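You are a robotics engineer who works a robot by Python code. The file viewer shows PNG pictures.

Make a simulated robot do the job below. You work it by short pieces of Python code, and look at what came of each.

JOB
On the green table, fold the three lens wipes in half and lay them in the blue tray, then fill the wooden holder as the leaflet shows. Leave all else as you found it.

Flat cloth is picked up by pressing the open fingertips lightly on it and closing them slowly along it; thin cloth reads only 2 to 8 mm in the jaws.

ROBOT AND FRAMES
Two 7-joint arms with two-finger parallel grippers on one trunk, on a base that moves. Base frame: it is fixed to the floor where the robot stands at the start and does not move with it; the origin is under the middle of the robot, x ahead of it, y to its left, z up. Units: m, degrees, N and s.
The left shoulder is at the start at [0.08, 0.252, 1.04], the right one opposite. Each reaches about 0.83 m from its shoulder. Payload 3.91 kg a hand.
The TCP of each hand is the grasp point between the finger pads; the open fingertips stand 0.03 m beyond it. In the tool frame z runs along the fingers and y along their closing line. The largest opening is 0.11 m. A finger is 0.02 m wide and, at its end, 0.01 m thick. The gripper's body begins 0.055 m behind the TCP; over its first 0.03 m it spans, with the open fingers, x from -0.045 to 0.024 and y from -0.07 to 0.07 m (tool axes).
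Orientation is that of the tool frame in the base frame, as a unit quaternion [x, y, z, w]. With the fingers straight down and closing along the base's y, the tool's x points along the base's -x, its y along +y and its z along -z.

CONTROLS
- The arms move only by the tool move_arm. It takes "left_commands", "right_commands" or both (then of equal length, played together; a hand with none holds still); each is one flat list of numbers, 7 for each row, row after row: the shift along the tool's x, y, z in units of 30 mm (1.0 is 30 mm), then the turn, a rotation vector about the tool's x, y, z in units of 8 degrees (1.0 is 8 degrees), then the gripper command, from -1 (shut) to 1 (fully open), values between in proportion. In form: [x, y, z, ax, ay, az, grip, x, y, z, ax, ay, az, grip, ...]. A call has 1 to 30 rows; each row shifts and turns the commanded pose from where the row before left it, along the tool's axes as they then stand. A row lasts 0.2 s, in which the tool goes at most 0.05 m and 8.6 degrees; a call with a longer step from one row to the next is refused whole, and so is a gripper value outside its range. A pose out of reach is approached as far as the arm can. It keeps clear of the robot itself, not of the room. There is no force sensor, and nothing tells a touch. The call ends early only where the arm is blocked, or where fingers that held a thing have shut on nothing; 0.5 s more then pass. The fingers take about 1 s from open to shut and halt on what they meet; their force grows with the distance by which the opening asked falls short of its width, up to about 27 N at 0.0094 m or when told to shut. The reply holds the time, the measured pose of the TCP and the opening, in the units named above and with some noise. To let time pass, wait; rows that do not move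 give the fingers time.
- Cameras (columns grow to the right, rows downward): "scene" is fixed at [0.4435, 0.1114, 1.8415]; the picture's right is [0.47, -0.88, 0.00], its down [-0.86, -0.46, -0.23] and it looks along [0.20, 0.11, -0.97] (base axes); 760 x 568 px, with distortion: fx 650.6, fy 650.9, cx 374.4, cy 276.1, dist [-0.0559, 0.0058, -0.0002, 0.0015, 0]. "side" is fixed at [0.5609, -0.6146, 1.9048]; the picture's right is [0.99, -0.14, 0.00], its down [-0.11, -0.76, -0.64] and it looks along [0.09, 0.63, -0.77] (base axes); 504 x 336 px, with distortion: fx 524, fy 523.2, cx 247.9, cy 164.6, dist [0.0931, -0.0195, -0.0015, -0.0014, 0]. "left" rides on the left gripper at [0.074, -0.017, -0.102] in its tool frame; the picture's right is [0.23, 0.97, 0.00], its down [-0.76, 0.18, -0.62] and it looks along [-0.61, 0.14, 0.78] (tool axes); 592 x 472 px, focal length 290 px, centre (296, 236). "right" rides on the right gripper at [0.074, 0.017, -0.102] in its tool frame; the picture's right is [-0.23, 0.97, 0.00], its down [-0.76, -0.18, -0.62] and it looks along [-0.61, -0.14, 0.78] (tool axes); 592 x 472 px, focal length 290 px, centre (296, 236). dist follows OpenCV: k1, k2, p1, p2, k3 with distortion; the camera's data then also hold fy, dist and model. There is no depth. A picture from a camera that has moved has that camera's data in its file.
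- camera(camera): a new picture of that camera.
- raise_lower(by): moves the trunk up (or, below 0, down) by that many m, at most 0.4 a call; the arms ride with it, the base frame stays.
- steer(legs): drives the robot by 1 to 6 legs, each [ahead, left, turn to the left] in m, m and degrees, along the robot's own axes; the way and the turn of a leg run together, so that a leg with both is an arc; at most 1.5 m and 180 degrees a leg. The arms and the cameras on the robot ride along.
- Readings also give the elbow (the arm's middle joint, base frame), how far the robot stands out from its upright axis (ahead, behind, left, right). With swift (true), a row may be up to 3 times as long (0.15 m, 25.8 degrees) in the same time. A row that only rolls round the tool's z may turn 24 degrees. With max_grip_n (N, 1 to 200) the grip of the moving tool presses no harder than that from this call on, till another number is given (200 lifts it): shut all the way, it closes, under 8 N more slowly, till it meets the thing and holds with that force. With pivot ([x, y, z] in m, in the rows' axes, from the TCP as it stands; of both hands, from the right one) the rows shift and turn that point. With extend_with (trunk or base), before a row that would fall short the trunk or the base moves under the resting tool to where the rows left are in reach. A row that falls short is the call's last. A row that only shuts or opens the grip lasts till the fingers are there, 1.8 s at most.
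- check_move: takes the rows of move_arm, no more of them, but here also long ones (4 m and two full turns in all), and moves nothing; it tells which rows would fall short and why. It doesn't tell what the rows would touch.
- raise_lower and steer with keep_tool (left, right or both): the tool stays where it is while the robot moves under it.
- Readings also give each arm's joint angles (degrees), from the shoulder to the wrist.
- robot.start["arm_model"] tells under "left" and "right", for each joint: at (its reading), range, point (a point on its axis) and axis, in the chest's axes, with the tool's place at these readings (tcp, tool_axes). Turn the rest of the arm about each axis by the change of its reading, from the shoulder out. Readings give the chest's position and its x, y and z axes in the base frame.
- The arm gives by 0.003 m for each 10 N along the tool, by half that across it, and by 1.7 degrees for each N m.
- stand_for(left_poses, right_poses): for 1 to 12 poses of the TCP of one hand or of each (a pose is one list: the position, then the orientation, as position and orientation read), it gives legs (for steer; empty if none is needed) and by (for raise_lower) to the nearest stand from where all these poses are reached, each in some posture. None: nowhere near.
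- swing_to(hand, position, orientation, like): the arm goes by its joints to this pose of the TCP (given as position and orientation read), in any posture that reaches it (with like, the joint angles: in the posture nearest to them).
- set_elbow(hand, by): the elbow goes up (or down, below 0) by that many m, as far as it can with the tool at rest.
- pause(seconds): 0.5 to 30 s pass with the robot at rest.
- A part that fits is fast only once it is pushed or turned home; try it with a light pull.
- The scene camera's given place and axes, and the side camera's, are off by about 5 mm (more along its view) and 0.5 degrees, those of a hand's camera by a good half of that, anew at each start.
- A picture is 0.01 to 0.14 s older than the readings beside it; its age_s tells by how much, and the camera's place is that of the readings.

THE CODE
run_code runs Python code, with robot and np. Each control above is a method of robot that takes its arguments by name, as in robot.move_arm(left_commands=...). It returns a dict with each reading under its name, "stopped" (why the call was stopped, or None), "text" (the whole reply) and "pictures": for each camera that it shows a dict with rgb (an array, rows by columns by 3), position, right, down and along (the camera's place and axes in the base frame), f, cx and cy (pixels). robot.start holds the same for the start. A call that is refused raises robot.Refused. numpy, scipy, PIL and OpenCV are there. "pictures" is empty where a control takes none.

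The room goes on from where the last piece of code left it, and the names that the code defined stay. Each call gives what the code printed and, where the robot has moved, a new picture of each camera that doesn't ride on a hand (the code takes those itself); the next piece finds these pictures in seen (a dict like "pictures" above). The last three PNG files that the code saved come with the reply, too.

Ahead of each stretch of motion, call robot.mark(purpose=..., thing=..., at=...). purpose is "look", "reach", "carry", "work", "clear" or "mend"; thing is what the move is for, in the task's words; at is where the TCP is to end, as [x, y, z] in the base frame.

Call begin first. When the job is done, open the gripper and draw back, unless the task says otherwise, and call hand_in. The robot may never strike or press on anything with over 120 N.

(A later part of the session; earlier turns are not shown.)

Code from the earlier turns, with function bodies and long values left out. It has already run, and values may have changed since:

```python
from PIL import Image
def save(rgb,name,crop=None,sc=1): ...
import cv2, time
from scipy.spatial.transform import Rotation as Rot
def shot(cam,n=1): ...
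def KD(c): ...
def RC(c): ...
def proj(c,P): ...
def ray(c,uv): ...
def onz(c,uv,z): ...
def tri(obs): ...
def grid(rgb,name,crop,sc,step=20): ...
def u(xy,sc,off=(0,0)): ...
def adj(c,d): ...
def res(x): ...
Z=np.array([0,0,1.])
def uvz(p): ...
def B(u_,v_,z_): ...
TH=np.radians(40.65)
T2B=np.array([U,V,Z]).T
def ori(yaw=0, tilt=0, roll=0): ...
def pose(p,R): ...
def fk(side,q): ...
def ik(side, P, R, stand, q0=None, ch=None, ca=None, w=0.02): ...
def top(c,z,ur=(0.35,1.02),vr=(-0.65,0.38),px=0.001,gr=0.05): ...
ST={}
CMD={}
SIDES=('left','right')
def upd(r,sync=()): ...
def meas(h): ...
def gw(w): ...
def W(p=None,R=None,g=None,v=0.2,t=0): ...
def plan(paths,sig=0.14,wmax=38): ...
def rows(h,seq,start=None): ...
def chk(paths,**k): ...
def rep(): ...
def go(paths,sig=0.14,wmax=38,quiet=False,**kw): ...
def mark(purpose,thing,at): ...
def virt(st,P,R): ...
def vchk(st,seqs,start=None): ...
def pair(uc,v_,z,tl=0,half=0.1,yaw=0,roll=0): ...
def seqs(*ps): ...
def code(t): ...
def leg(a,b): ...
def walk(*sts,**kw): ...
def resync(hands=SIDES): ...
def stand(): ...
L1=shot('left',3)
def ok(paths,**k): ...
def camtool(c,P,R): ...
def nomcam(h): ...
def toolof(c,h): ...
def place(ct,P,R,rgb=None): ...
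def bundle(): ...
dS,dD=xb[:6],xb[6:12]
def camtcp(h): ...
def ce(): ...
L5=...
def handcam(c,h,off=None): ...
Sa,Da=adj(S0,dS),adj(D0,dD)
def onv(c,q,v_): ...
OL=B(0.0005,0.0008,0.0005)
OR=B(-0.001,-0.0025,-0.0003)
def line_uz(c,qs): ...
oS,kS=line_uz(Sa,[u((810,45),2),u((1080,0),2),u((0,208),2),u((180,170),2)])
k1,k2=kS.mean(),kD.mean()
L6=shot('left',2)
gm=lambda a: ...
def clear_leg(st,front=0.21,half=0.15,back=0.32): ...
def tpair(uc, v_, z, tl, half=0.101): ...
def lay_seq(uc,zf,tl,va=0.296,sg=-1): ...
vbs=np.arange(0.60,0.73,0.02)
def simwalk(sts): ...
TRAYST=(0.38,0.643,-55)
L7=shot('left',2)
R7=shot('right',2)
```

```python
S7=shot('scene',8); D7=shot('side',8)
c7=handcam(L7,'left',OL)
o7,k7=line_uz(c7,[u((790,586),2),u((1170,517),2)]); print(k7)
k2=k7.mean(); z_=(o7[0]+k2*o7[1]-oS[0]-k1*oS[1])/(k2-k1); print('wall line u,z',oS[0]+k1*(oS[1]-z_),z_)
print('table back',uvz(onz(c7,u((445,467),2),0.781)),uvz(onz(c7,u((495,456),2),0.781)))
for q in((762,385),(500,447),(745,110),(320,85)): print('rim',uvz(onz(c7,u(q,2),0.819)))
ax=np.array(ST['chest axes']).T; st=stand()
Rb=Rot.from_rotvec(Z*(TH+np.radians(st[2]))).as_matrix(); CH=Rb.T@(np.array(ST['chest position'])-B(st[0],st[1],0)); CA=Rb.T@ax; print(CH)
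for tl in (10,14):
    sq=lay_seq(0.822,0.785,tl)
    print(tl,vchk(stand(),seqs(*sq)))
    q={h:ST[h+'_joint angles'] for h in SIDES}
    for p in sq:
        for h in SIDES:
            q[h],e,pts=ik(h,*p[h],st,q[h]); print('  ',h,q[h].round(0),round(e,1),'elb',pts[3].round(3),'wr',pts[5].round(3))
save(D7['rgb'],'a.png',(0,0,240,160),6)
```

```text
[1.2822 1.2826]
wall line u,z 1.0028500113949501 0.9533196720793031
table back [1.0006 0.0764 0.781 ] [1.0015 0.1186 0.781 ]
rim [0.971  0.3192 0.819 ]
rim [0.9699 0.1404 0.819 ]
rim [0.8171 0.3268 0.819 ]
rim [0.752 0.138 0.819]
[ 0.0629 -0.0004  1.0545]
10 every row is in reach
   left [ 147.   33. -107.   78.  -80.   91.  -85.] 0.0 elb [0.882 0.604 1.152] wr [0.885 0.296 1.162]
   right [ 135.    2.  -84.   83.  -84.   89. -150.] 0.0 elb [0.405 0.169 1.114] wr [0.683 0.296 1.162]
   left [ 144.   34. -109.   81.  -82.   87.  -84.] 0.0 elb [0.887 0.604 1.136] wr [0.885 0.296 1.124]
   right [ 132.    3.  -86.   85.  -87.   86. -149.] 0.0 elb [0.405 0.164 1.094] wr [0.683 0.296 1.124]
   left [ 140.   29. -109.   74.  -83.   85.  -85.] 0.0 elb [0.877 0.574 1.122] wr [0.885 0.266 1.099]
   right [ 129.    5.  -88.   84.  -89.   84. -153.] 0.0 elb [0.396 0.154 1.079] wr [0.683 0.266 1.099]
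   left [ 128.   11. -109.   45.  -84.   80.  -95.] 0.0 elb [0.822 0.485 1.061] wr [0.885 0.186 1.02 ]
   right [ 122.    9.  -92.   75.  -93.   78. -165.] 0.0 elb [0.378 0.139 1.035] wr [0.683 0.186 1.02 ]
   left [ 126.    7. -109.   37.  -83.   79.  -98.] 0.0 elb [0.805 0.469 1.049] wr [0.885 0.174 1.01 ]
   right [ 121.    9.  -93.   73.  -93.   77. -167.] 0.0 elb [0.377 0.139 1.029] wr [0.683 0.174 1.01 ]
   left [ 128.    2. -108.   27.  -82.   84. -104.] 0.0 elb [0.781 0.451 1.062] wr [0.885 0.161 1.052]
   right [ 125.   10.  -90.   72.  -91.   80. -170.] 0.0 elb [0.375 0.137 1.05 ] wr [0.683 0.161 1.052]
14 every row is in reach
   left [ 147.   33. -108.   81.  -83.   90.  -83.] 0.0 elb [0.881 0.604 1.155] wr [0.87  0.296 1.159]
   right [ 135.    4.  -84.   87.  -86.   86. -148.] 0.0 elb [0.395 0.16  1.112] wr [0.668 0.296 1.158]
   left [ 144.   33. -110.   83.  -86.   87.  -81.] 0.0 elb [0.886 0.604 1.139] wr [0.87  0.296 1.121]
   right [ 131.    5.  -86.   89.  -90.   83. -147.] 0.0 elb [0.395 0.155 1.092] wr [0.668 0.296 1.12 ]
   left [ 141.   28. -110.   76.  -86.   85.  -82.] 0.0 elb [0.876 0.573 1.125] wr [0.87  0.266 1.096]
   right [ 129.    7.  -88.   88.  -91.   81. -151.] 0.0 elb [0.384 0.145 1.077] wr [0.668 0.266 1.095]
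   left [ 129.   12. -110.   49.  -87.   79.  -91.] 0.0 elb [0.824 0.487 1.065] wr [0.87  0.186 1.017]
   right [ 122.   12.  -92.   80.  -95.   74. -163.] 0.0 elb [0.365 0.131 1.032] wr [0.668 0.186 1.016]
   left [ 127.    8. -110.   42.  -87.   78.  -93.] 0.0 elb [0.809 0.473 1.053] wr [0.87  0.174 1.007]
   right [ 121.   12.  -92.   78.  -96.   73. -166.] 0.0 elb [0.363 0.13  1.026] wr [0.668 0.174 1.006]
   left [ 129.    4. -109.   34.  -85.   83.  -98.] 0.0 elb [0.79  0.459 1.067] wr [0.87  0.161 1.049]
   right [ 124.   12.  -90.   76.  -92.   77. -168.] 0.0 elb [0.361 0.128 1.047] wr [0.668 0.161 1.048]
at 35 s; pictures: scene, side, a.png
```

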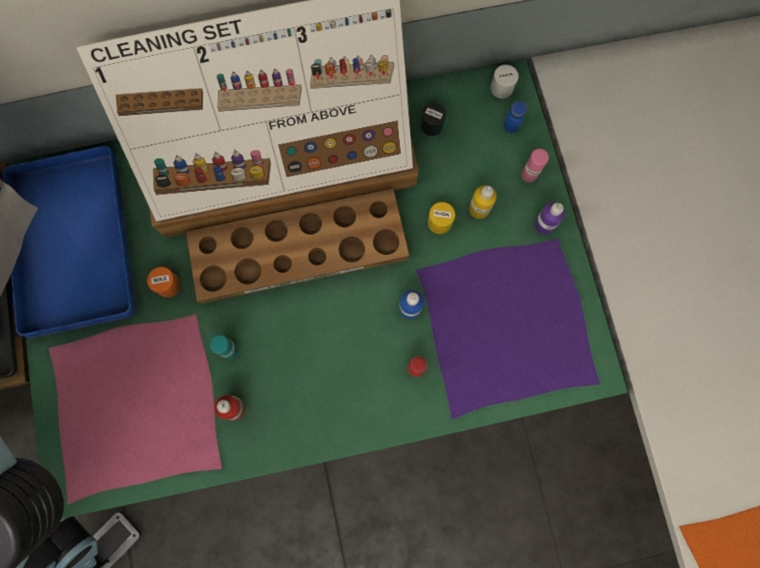

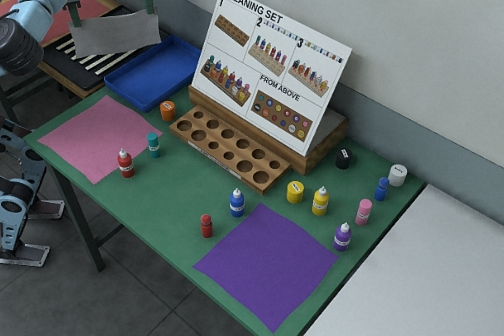

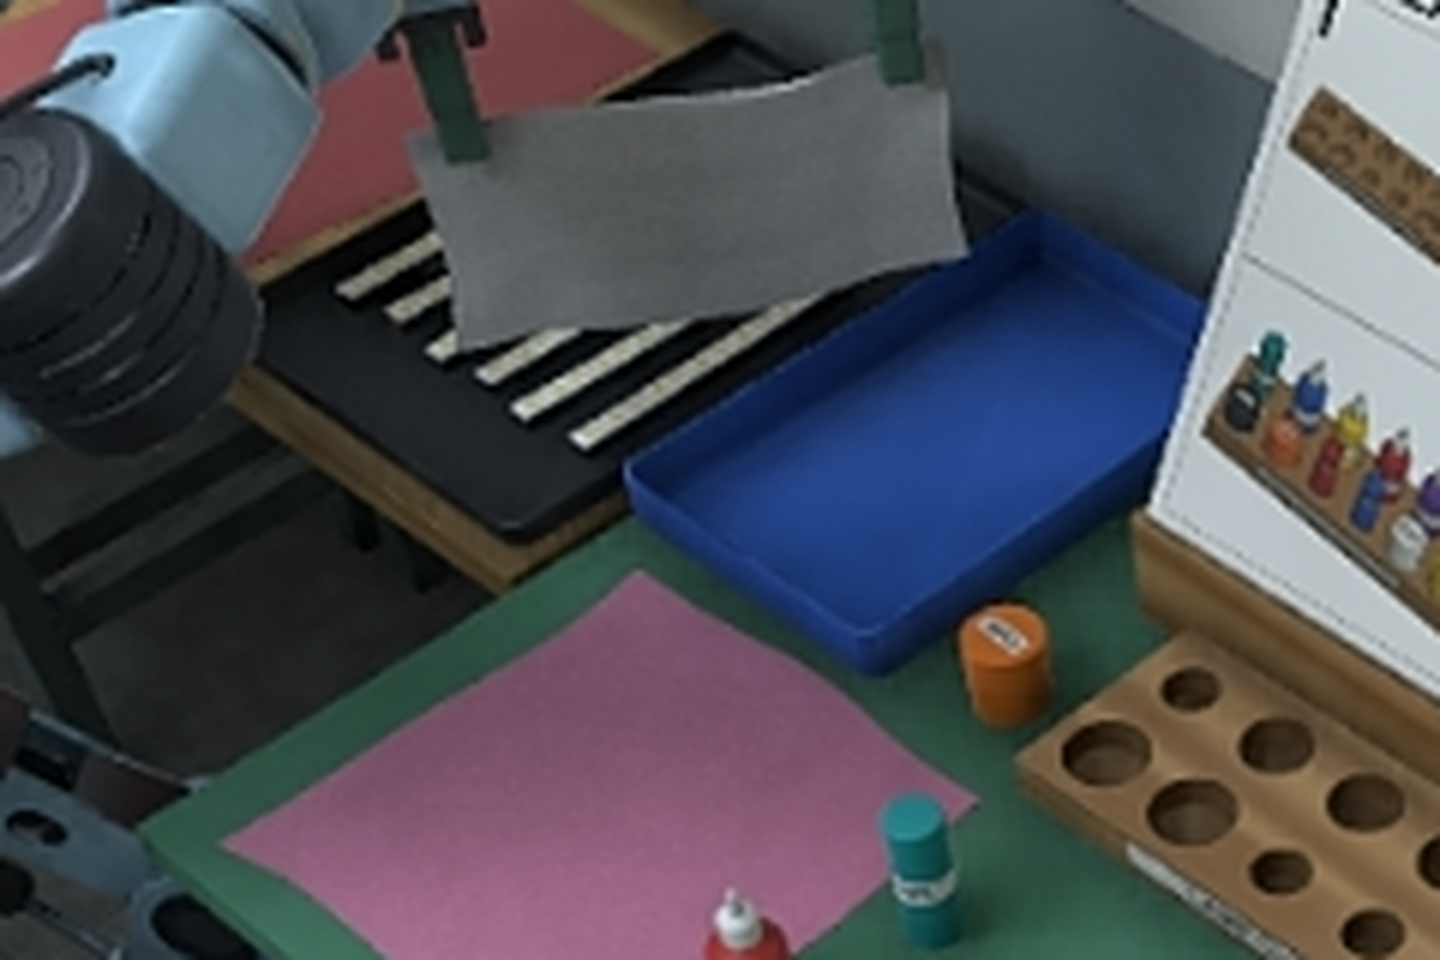

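```python
def ppair(uc,v_,z,tl,yaw=0,half=0.101,hy=None):
    R=ori(yaw if hy is None else hy,tl); a=np.radians(yaw)
    return {h:(B(uc+sg*half*np.cos(a),v_+sg*half*np.sin(a),z-0.03)-R.apply([0,0,0.03]),R) for h,sg in(('left',1),('right',-1))}
def pw(*items):
    return {h:[W(p[h][0],p[h][1],**k) for p,k in items] for h in SIDES}
pa=pw((ppair(0.772,0.295,1.025,3,-20.5,hy=-19.5),dict(v=0.12)),(ppair(0.798,0.295,1.008,7,-10),dict(v=0.12)),(ppair(0.823,0.295,0.985,10,0),dict(v=0.1)),(ppair(0.823,0.296,0.945,10,0),dict(v=0.08)))
if ok(pa):
    mark('carry','grey lens wipe',pa['left'][-1]['p']); go(pa,wmax=22)
    L8=shot('left',2); R8=shot('right',2); save(L8['rgb'],'b.png',(0,0,592,330),2); save(R8['rgb'],'c.png',(0,0,592,330),2)
    save(shot('side',4)['rgb'],'a.png',(20,0,260,160),6)
```

```text
rows 10 every row is in reach
STOPPED time: 37.4
left_position: [0.4685, 0.7452, 1.027]
left_orientation: [-0.174, 0.984, 0.011, 0.03]
left_width: 0.0027
left_joint angles: [148.3, 25.0, -101.1, 73.3, -72.0, 96.3, -101.4]
left_elbow: [0.279, 0.986, 1.1711]
right_position: [0.2973, 0.6884, 1.0238]
right_orientation: [-0.187, 0.982, 0.01, 0.03]
right_width: 0.0023
right_joint angles: [140.0, 0.8, -79.7, 85.5, -76.5, 98.9, -125.9]
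right_elbow: [0.1891, 0.4, 1.144]
left joints allow a turn about the tool's z of: [70.0, -280.0]
right joints allow a turn about the tool's z of: [310.0, -40.0]
trunk travel left (down, up): [-0.305, 0.209]
robot x, y, heading: [-0.1546, 0.6991, -11.7]
stands out: [0.65, 0.32, 0.44, 0.31]
chest position: [-0.094, 0.6887, 1.0544]
chest axes: [[0.819, -0.1681, -0.5486], [0.2018, 0.9794, 0.0013], [0.5371, -0.1118, 0.8361]]
stopped in row 6 (left hand): the arm was blocked; the commanded pose is now the measured one
left [0.8409 0.2602 1.027 ] err mm [-77.9 -35.8  82.5] rot [  1.8   6.2 -20.5] w 0.0027 [148.3, 25.0, -101.1, 73.3, -72.0, 96.3, -101.4] elb [0.85 0.57 1.17]
right [0.674  0.3286 1.0238] err mm [-42.8  32.6  79.3] rot [  1.5   6.3 -19. ] w 0.0023 [140.0, 0.8, -79.7, 85.5, -76.5, 98.9, -125.9] elb [0.4  0.18 1.14]
t 37.4 stand [  0.3381   0.6311 -52.2925] chest [-0.094, 0.6887, 1.0544]
Traceback (most recent call last):
  File "code30", line 9, in <module>
    mark('carry','grey lens wipe',pa['left'][-1]['p']); go(pa,wmax=22)
                                                        ~~^^^^^^^^^^^^
  File "code8", line 85, in go
    raise RuntimeError('stopped')
RuntimeError: stopped
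at 37 s; pictures: scene, side
```

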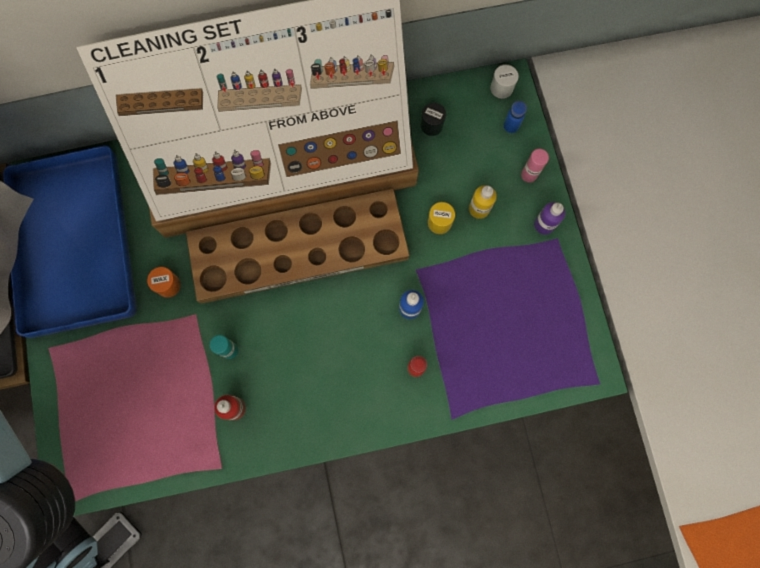

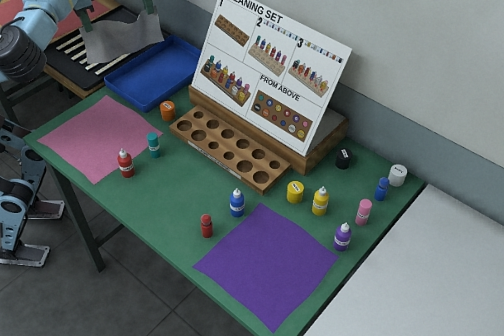

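```python
L8=shot('left',6); R8=shot('right',4)
save(gm(L8['rgb']),'a.png',None,2.2); save(gm(L6['rgb']),'b.png',None,2.2)
c8=handcam(L8,'left',OL)
ax=np.array(ST['chest axes'])
def onu(c,q,u_):
    d=uvz(ray(c,q)[0]); o=uvz(c['position']); return o+d*(u_-o[0])/d[0]
for q in((590,260),(590,330),(590,400),(560,380),(520,310),(400,295)): print(q,onu(c8,q,1.0),onu(handcam(L6,'left'),q,1.0),onu(handcam(L1,'left'),q,1.0))
def wallview(c,u_=1.0,vr=(-0.2,1.4),zr=(0.7,1.4),px=0.002):
    vs=np.arange(vr[1],vr[0],-px); zs=np.arange(zr[1],zr[0],-px); ZZ,VV=np.meshgrid(zs,vs,indexing='ij')
    P=np.stack([np.full_like(ZZ,u_),VV,ZZ],-1).reshape(-1,3)@T2B.T
    Q=(P-np.array(c['position']))@RC(c).T; X=Q[:,0]/Q[:,2]*c['f']+c['cx']; Y=Q[:,1]/Q[:,2]*c['f']+c['cy']; X[Q[:,2]<0.01]=-9
    im=cv2.remap(gm(c['rgb']),X.reshape(ZZ.shape).astype('f4'),Y.reshape(ZZ.shape).astype('f4'),cv2.INTER_LINEAR)
    for a in np.arange(0.8,zr[1],0.1): cv2.putText(im,'%.1f'%a,(2,int((zr[1]-a)/px)+4),0,0.4,(255,255,0),1)
    for b in np.arange(0,vr[1],0.2): cv2.putText(im,'%.1f'%b,(int((vr[1]-b)/px)-10,12),0,0.4,(255,255,0),1)
    return im
ims=[wallview(c) for c in (c8,handcam(L7,'left'),handcam(L6,'left'),handcam(L5,'left'),Sa,adj(D7,dD))]
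Image.fromarray(np.hstack([np.vstack(ims[:3]),np.vstack(ims[3:])])).save('c.png')
```

```text
(590, 260) [1.     0.5239 0.9352] [1.     0.9112 0.6138] [1.     0.4032 0.7564]
(590, 330) [1.     0.4762 1.0046] [1.     0.6897 0.8458] [1.     0.3102 0.8852]
(590, 400) [1.     0.4422 1.0539] [1.     0.5685 0.9728] [1.     0.2451 0.9754]
(560, 380) [1.     0.4318 1.0404] [1.     0.5402 0.9487] [1.     0.2278 0.9497]
(520, 310) [1.     0.4357 0.9828] [1.     0.5613 0.8244] [1.     0.2401 0.841 ]
(400, 295) [1.     0.3413 0.9582] [1.     0.329  0.8338] [1.     0.0685 0.7857]
at 38 s; pictures: a.png, b.png, c.png
```

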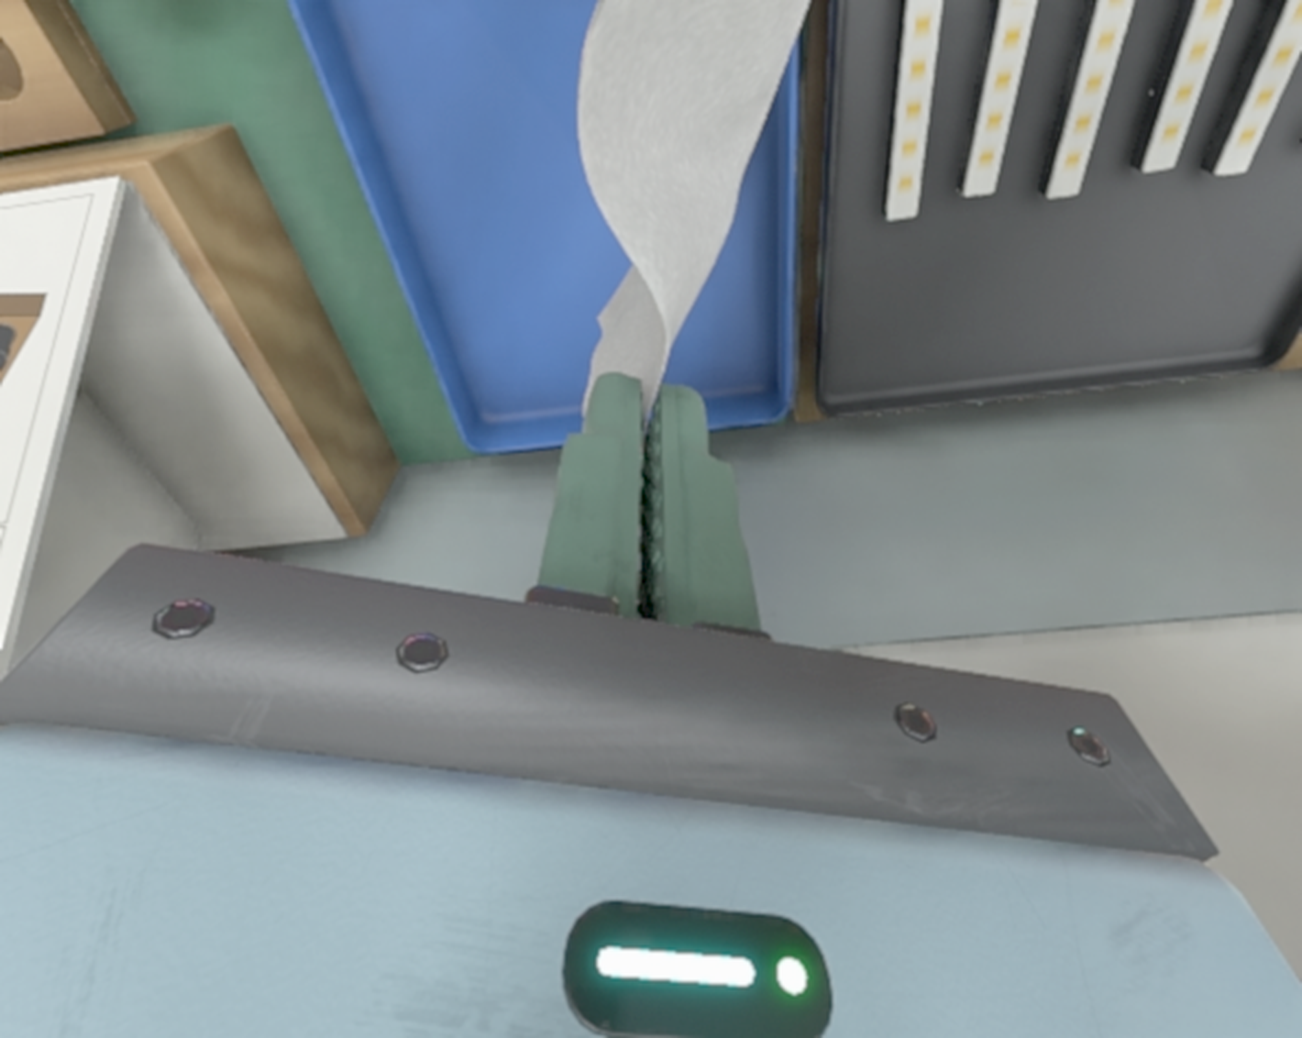

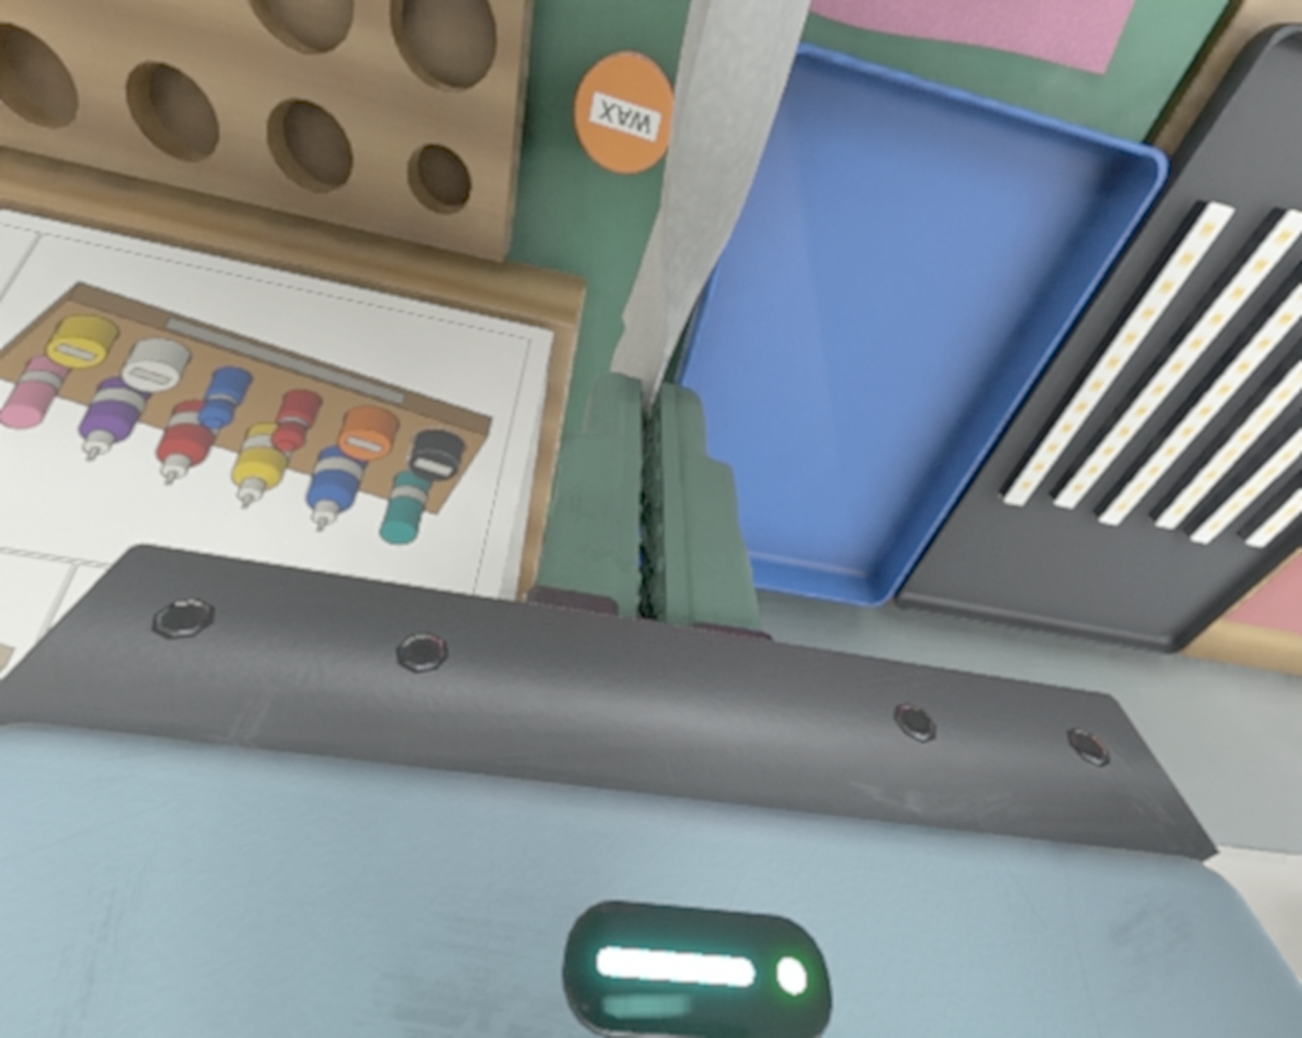

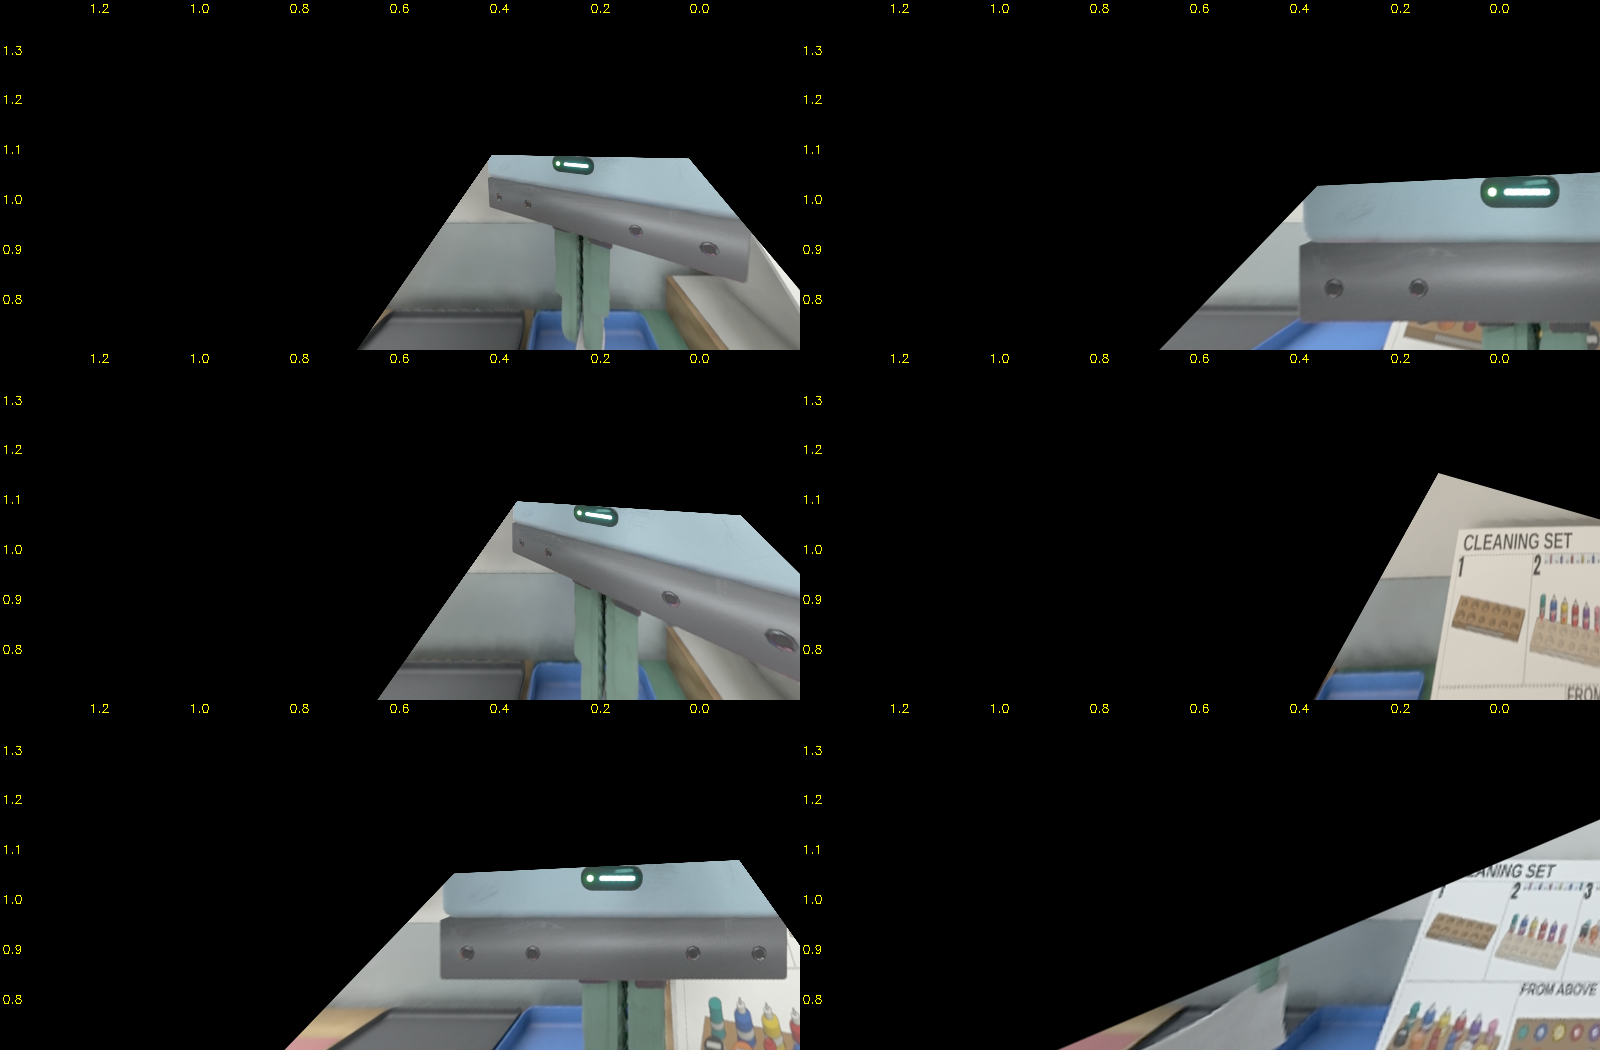

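```python
def envelope(st,sq):
    q={h:ST[h+'_joint angles'] for h in SIDES}; E=[];Wr=[];J=[]
    for p in sq:
        q['left'],e,pts=ik('left',*p['left'],st,q['left']); E.append(pts[3][0]); Wr.append(pts[5][0]); J.append(q['left'][3])
    return max(E),max(Wr),min(J)
tl=22
vbs=np.arange(0.36,0.62,0.04)
for dl,ubs in ((-28,(0.10,0.13,0.16)),(-36,(0.14,0.17,0.20,0.23)),(-44,(0.18,0.21,0.24,0.27)),(-50,(0.22,0.25,0.28))):
    print('delta',dl,vbs.round(2))
    for ub in ubs:
        o=[]
        for vb in vbs:
            c=clear_leg(np.array([ub,vb,dl])); sq=lay_seq(0.822,0.785,tl)
            if c<0.05: o.append('%3d --------'%(c*1000)); continue
            k=code(vchk((ub,vb,dl),seqs(*sq)))
            o.append('%3d'%(c*1000)+k+(' e%.2f '%envelope((ub,vb,dl),sq)[0] if k==' . ' else '      '))
        print(ub,' '.join(o))
print(envelope(stand(),lay_seq(0.822,0.785,tl)))
```

```text
delta -28 [0.36 0.4  0.44 0.48 0.52 0.56 0.6 ]
0.1  80LRb        99LRb       118LRb       137L r       155L r       174L r       193LRr      
0.13  54LRb        72LRb        91L r       110L r       129L r       148L r       166L r      
0.16  27 --------  46 --------  65L r        84L r       102L r       121L r       140L r      
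delta -36 [0.36 0.4  0.44 0.48 0.52 0.56 0.6 ]
0.14  29 --------  53 Rb        76LRb       100LRb       124L r       147L r       171LRr      
0.17   5 --------  29 --------  52 Rb        76L r        99L r       123L r       146L r      
0.2   0 --------   4 --------  28 --------  51 .  e0.73   75L r        98L r       122L r      
0.23   0 --------   0 --------   4 --------  27 --------  51L r        74L r        98L r      
delta -44 [0.36 0.4  0.44 0.48 0.52 0.56 0.6 ]
0.18   0 --------   8 --------  36 --------  64 Rb        92LRb       120L r       147LRr      
0.21   0 --------   0 --------  15 --------  42 --------  70 .  e0.76   98L r       126L r      
0.24   0 --------   0 --------   0 --------  21 --------  49 --------  76 .  e0.78  104L r      
0.27   0 --------   0 --------   0 --------   0 --------  27 --------  55 .  e0.81   83L r      
delta -50 [0.36 0.4  0.44 0.48 0.52 0.56 0.6 ]
0.22   0 --------   0 --------   1 --------  32 --------  63 Rb        93 Rb       124LRr      
0.25   0 --------   0 --------   0 --------  13 --------  43 --------  74 .  e0.81  105 .  e0.80 
0.28   0 --------   0 --------   0 --------   0 --------  24 --------  55 .  e0.84   85 .  e0.83 
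(np.float64(0.8804037751720075), np.float64(0.8405612068151765), np.float64(43.85324906637856))
at 38 s; pictures: scene, side
```

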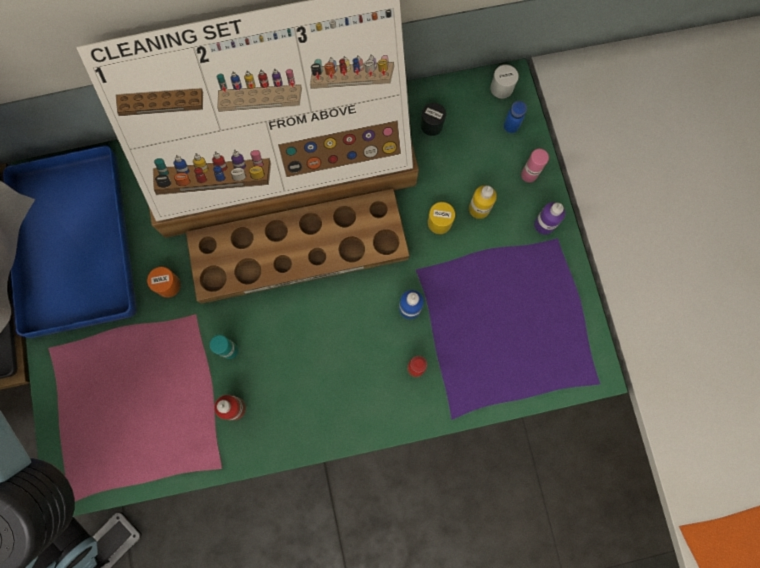

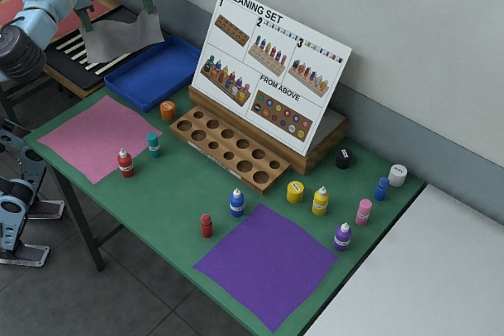

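```python
TRAYST=(0.245,0.56,-46.5); print(clear_leg(np.array(TRAYST)),vchk(TRAYST,seqs(*lay_seq(0.822,0.785,22))))
mark('mend','grey lens wipe',B(0.783,0.242,1.027))
r=walk(TRAYST)
assert not r['stopped']
pa=pw((ppair(0.765,0.283,1.003,14,-6),dict(v=0.1)),(ppair(0.822,0.295,0.985,22,0),dict(v=0.08)),(ppair(0.822,0.296,0.947,22,0),dict(v=0.07)))
if ok(pa):
    mark('carry','grey lens wipe',pa['left'][-1]['p']); go(pa,wmax=20)
    L8=shot('left',2); R8=shot('right',2); save(L8['rgb'],'b.png',(0,0,592,330),2); save(R8['rgb'],'c.png',(0,0,592,330),2)
    save(shot('side',4)['rgb'],'a.png',(20,0,260,160),6)
```

```text
0.07552925071470015 every row is in reach
legs [[-0.007 -0.117  5.793]] None
left [0.7836 0.2394 1.0259] err mm [0. 0. 0.] rot [0. 0. 0.] w 0.0027 [148.3, 24.9, -101.1, 73.3, -72.1, 96.3, -101.4] elb [0.77 0.55 1.17]
right [0.6107 0.2917 1.0232] err mm [0. 0. 0.] rot [0. 0. 0.] w 0.0023 [140.0, 0.8, -79.7, 85.5, -76.5, 99.0, -125.9] elb [0.35 0.12 1.14]
t 40.1 stand [  0.2493   0.5578 -46.7289] chest [-0.1161, 0.5811, 1.0544]
rows 14 every row is in reach
left [0.9115 0.2956 0.9457] err mm [-0.3 -0.4  0.9] rot [-0.1  0.1 -0.2] w 0.0027 [145.0, 36.2, -111.3, 80.7, -93.5, 84.4, -91.1] elb [0.8  0.6  1.14]
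right [0.7098 0.2957 0.944 ] err mm [ 0.1 -0.3 -0.8] rot [-0.2  0.2 -0.2] w 0.0023 [131.1, -4.0, -85.7, 80.5, -96.7, 78.0, -140.7] elb [0.38 0.13 1.09]
t 43.4 stand [  0.2492   0.5576 -46.7232] chest [-0.1161, 0.5811, 1.0543]
at 44 s; pictures: scene, side, b.png, c.png, a.png
```

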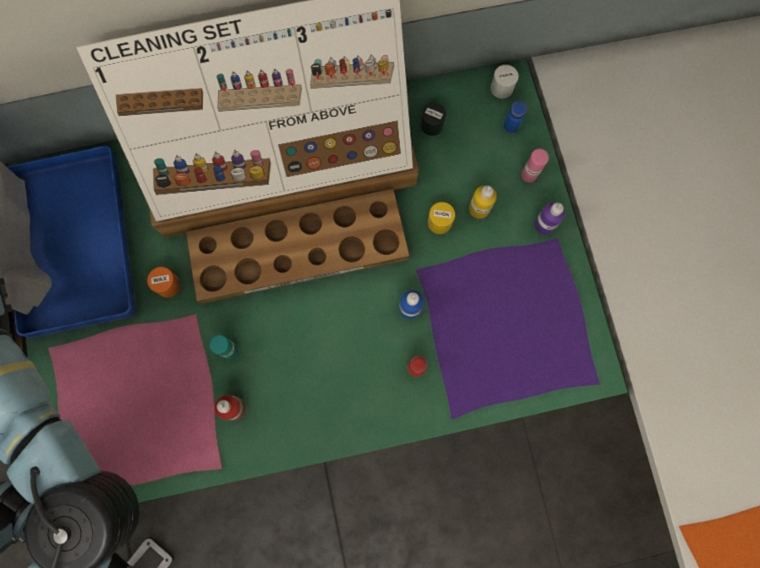

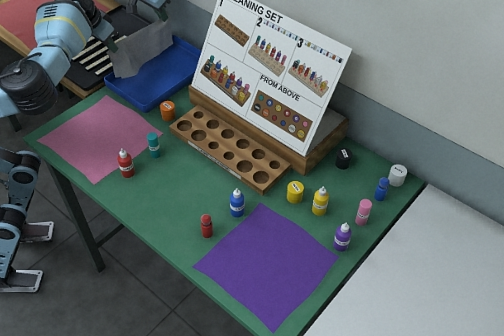

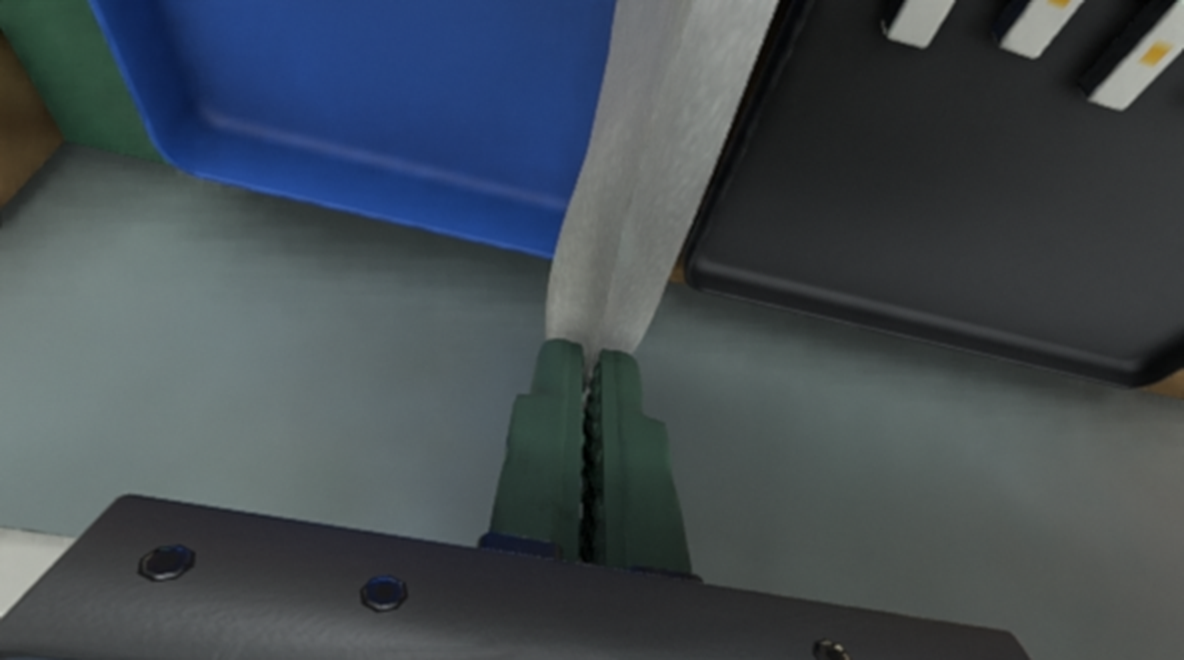

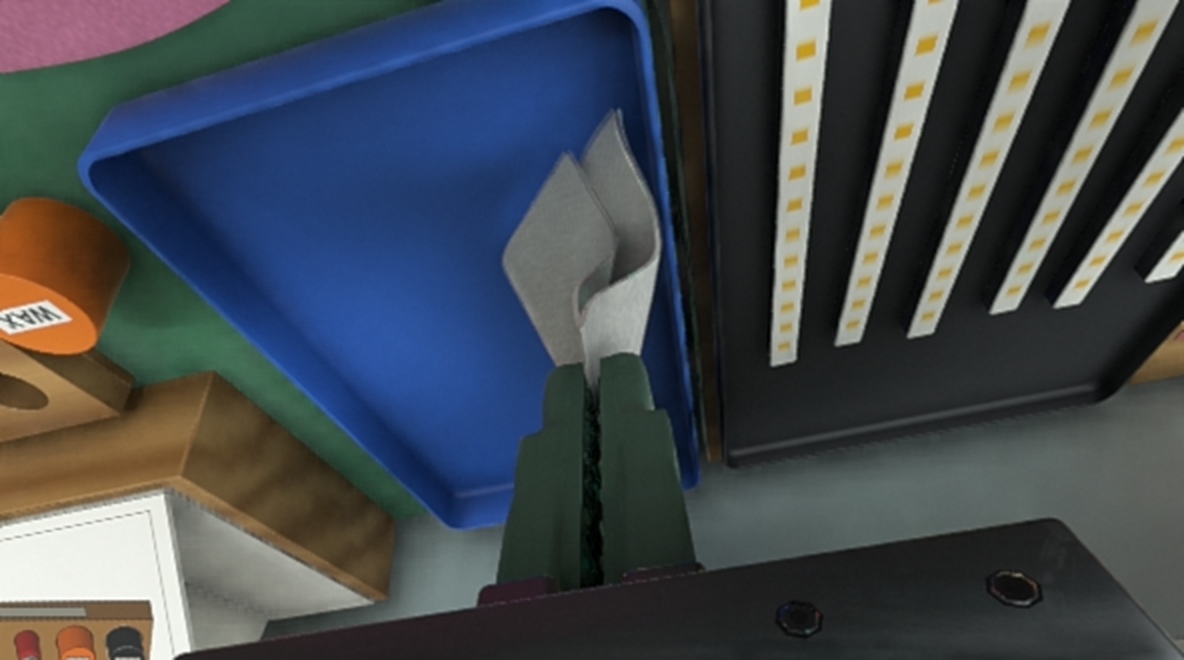

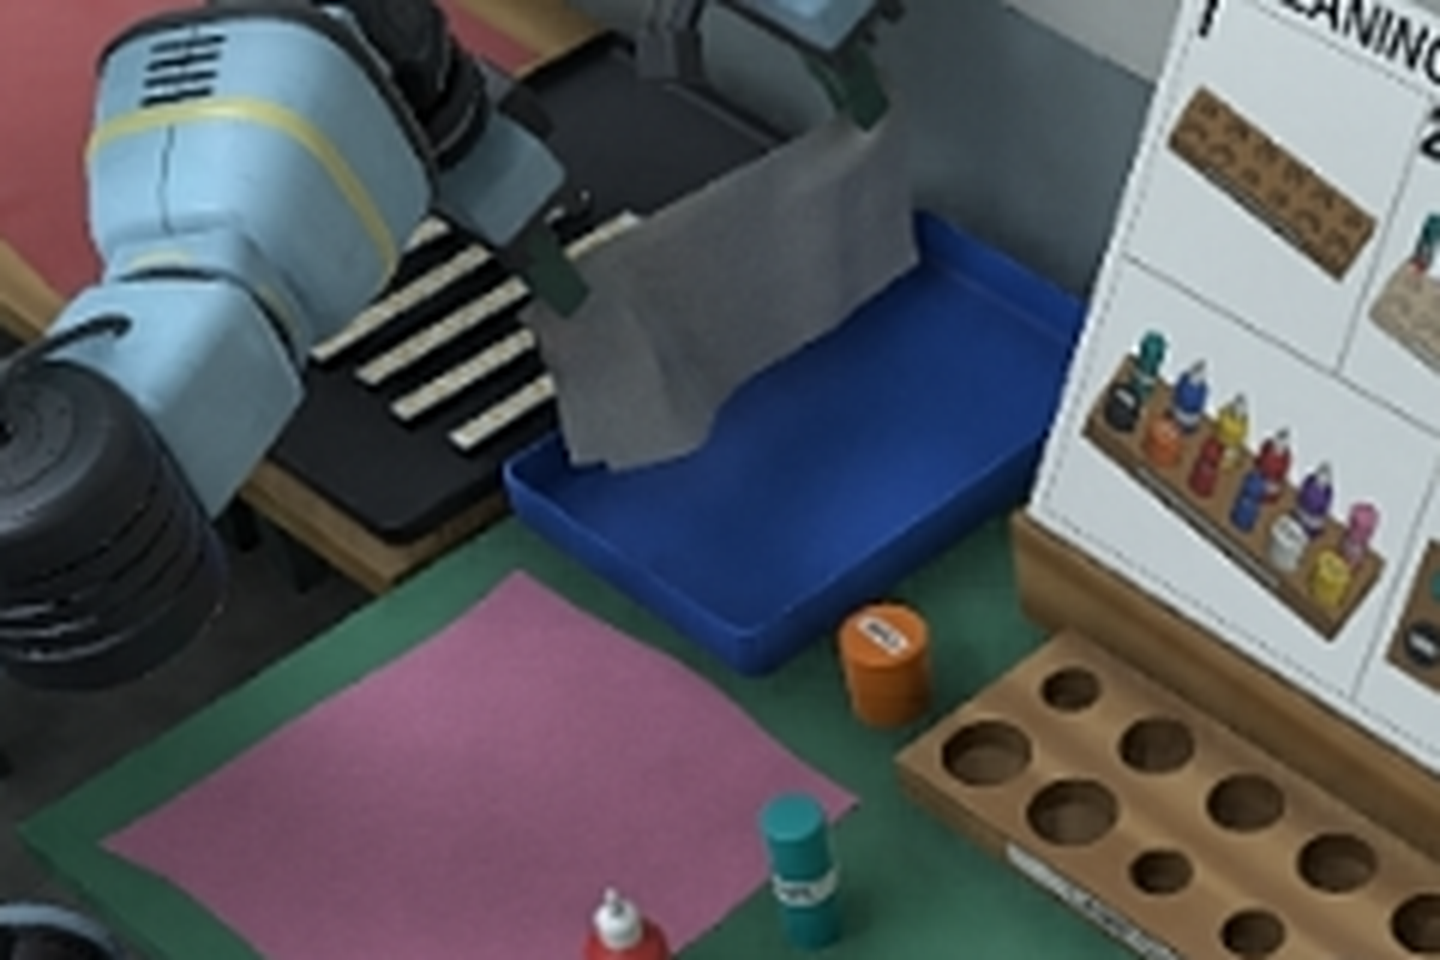

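```python
def qpair(uc,v_,z,tlL,tlR,half=0.101,roll=0):
    o={}
    for h,sg,tl in(('left',1,tlL),('right',-1,tlR)):
        R=ori(0,tl,roll); o[h]=(B(uc+sg*half,v_,z-0.03)-R.apply([0,0,0.03]),R)
    return o
for a,b,c in ((4,2,2),(8,4,4),(12,6,4),(14,10,8)):
    sq=[qpair(0.822,0.296,0.936,22,a),qpair(0.822,0.288,0.927,21,b),qpair(0.822,0.266,0.909,20,c),qpair(0.822,0.186,0.835,20,c),qpair(0.822,0.176,0.826,20,c)]
    print(a,b,c,vchk(stand(),seqs(*sq)))
c8=handcam(R8,'right',OR); S8=shot('scene',4)
print('corners',uvz(tri([(Da,u((612,468),6,(20,0))),(c8,u((567,152),2))])[0]),uvz(tri([(Da,u((572,463),6,(20,0))),(c8,u((615,110),2))])[0]),onv(Da,u((917,260),6,(20,0)),0.296))
```

```text
4 2 2 right hand would fall short: row 1, 2, 3 (row 1: the arm would meet the robot's body; short by 0.004 m and 5.0 degrees; another posture of the arm reaches the last pose)
8 4 4 right hand would fall short: row 2 (row 2: the arm would meet the robot's body; short by 0.013 m and 5.0 degrees; another posture of the arm reaches the last pose)
12 6 4 right hand would fall short: row 2 (row 2: the arm would meet the robot's body; short by 0.004 m and 2.0 degrees; another posture of the arm reaches the last pose)
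14 10 8 every row is in reach
corners [0.721  0.2909 0.8064] [0.7111 0.3102 0.8057] [0.9459 0.296  0.8091]
at 44 s; pictures: scene, side
```

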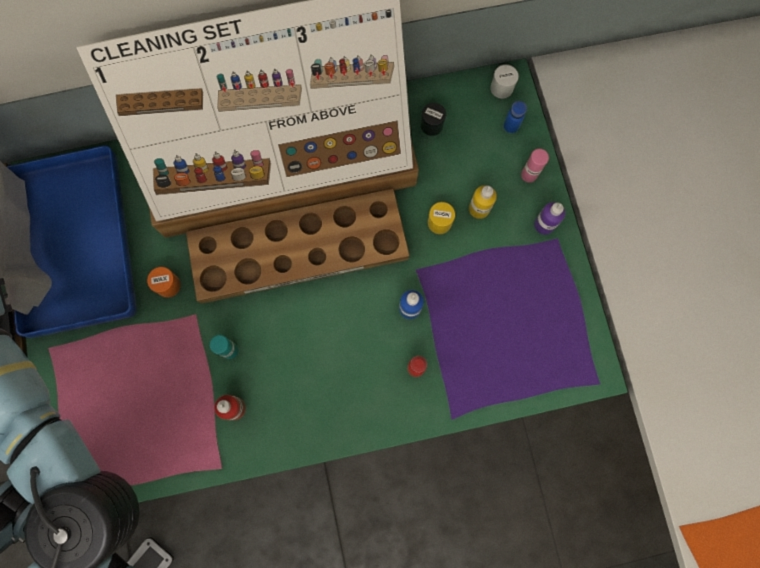

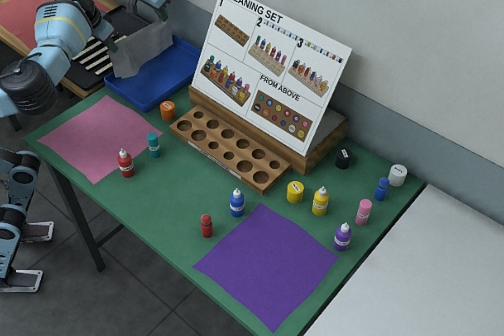

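```python
pa=pw((qpair(0.822,0.295,0.929,22,13),dict(v=0.05)),(qpair(0.822,0.284,0.917,21,10),dict(v=0.05)),(qpair(0.822,0.26,0.897,20,7),dict(v=0.07)),(qpair(0.822,0.187,0.833,19,5),dict(v=0.08)),(qpair(0.822,0.177,0.825,19,5),dict(v=0.05)))
if ok(pa,wmax=20):
    mark('carry','grey lens wipe',pa['left'][-1]['p']); go(pa,wmax=20)
    L8=shot('left',2); R8=shot('right',2); save(L8['rgb'],'b.png',(0,0,592,330),2); save(R8['rgb'],'c.png',(0,0,592,330),2)
    save(shot('side',4)['rgb'],'a.png',(20,0,260,160),6)
```

```text
rows 16 every row is in reach
left [0.9139 0.1768 0.8238] err mm [ 0.7 -0.2  0.4] rot [-0.  -0.4 -0.1] w 0.003 [126.0, 11.4, -109.4, 40.9, -93.1, 75.1, -101.5] elb [0.74 0.46 1.05]
right [0.7184 0.1769 0.8258] err mm [ 0.  -0.1  0.9] rot [-0.2 -0.2 -0.1] w 0.0023 [121.1, -7.4, -92.0, 51.0, -92.0, 82.3, -168.1] elb [0.4  0.14 1.03]
t 48.2 stand [  0.2492   0.5576 -46.7232] chest [-0.1162, 0.5811, 1.0543]
at 48 s; pictures: scene, side, b.png, c.png, a.png
```

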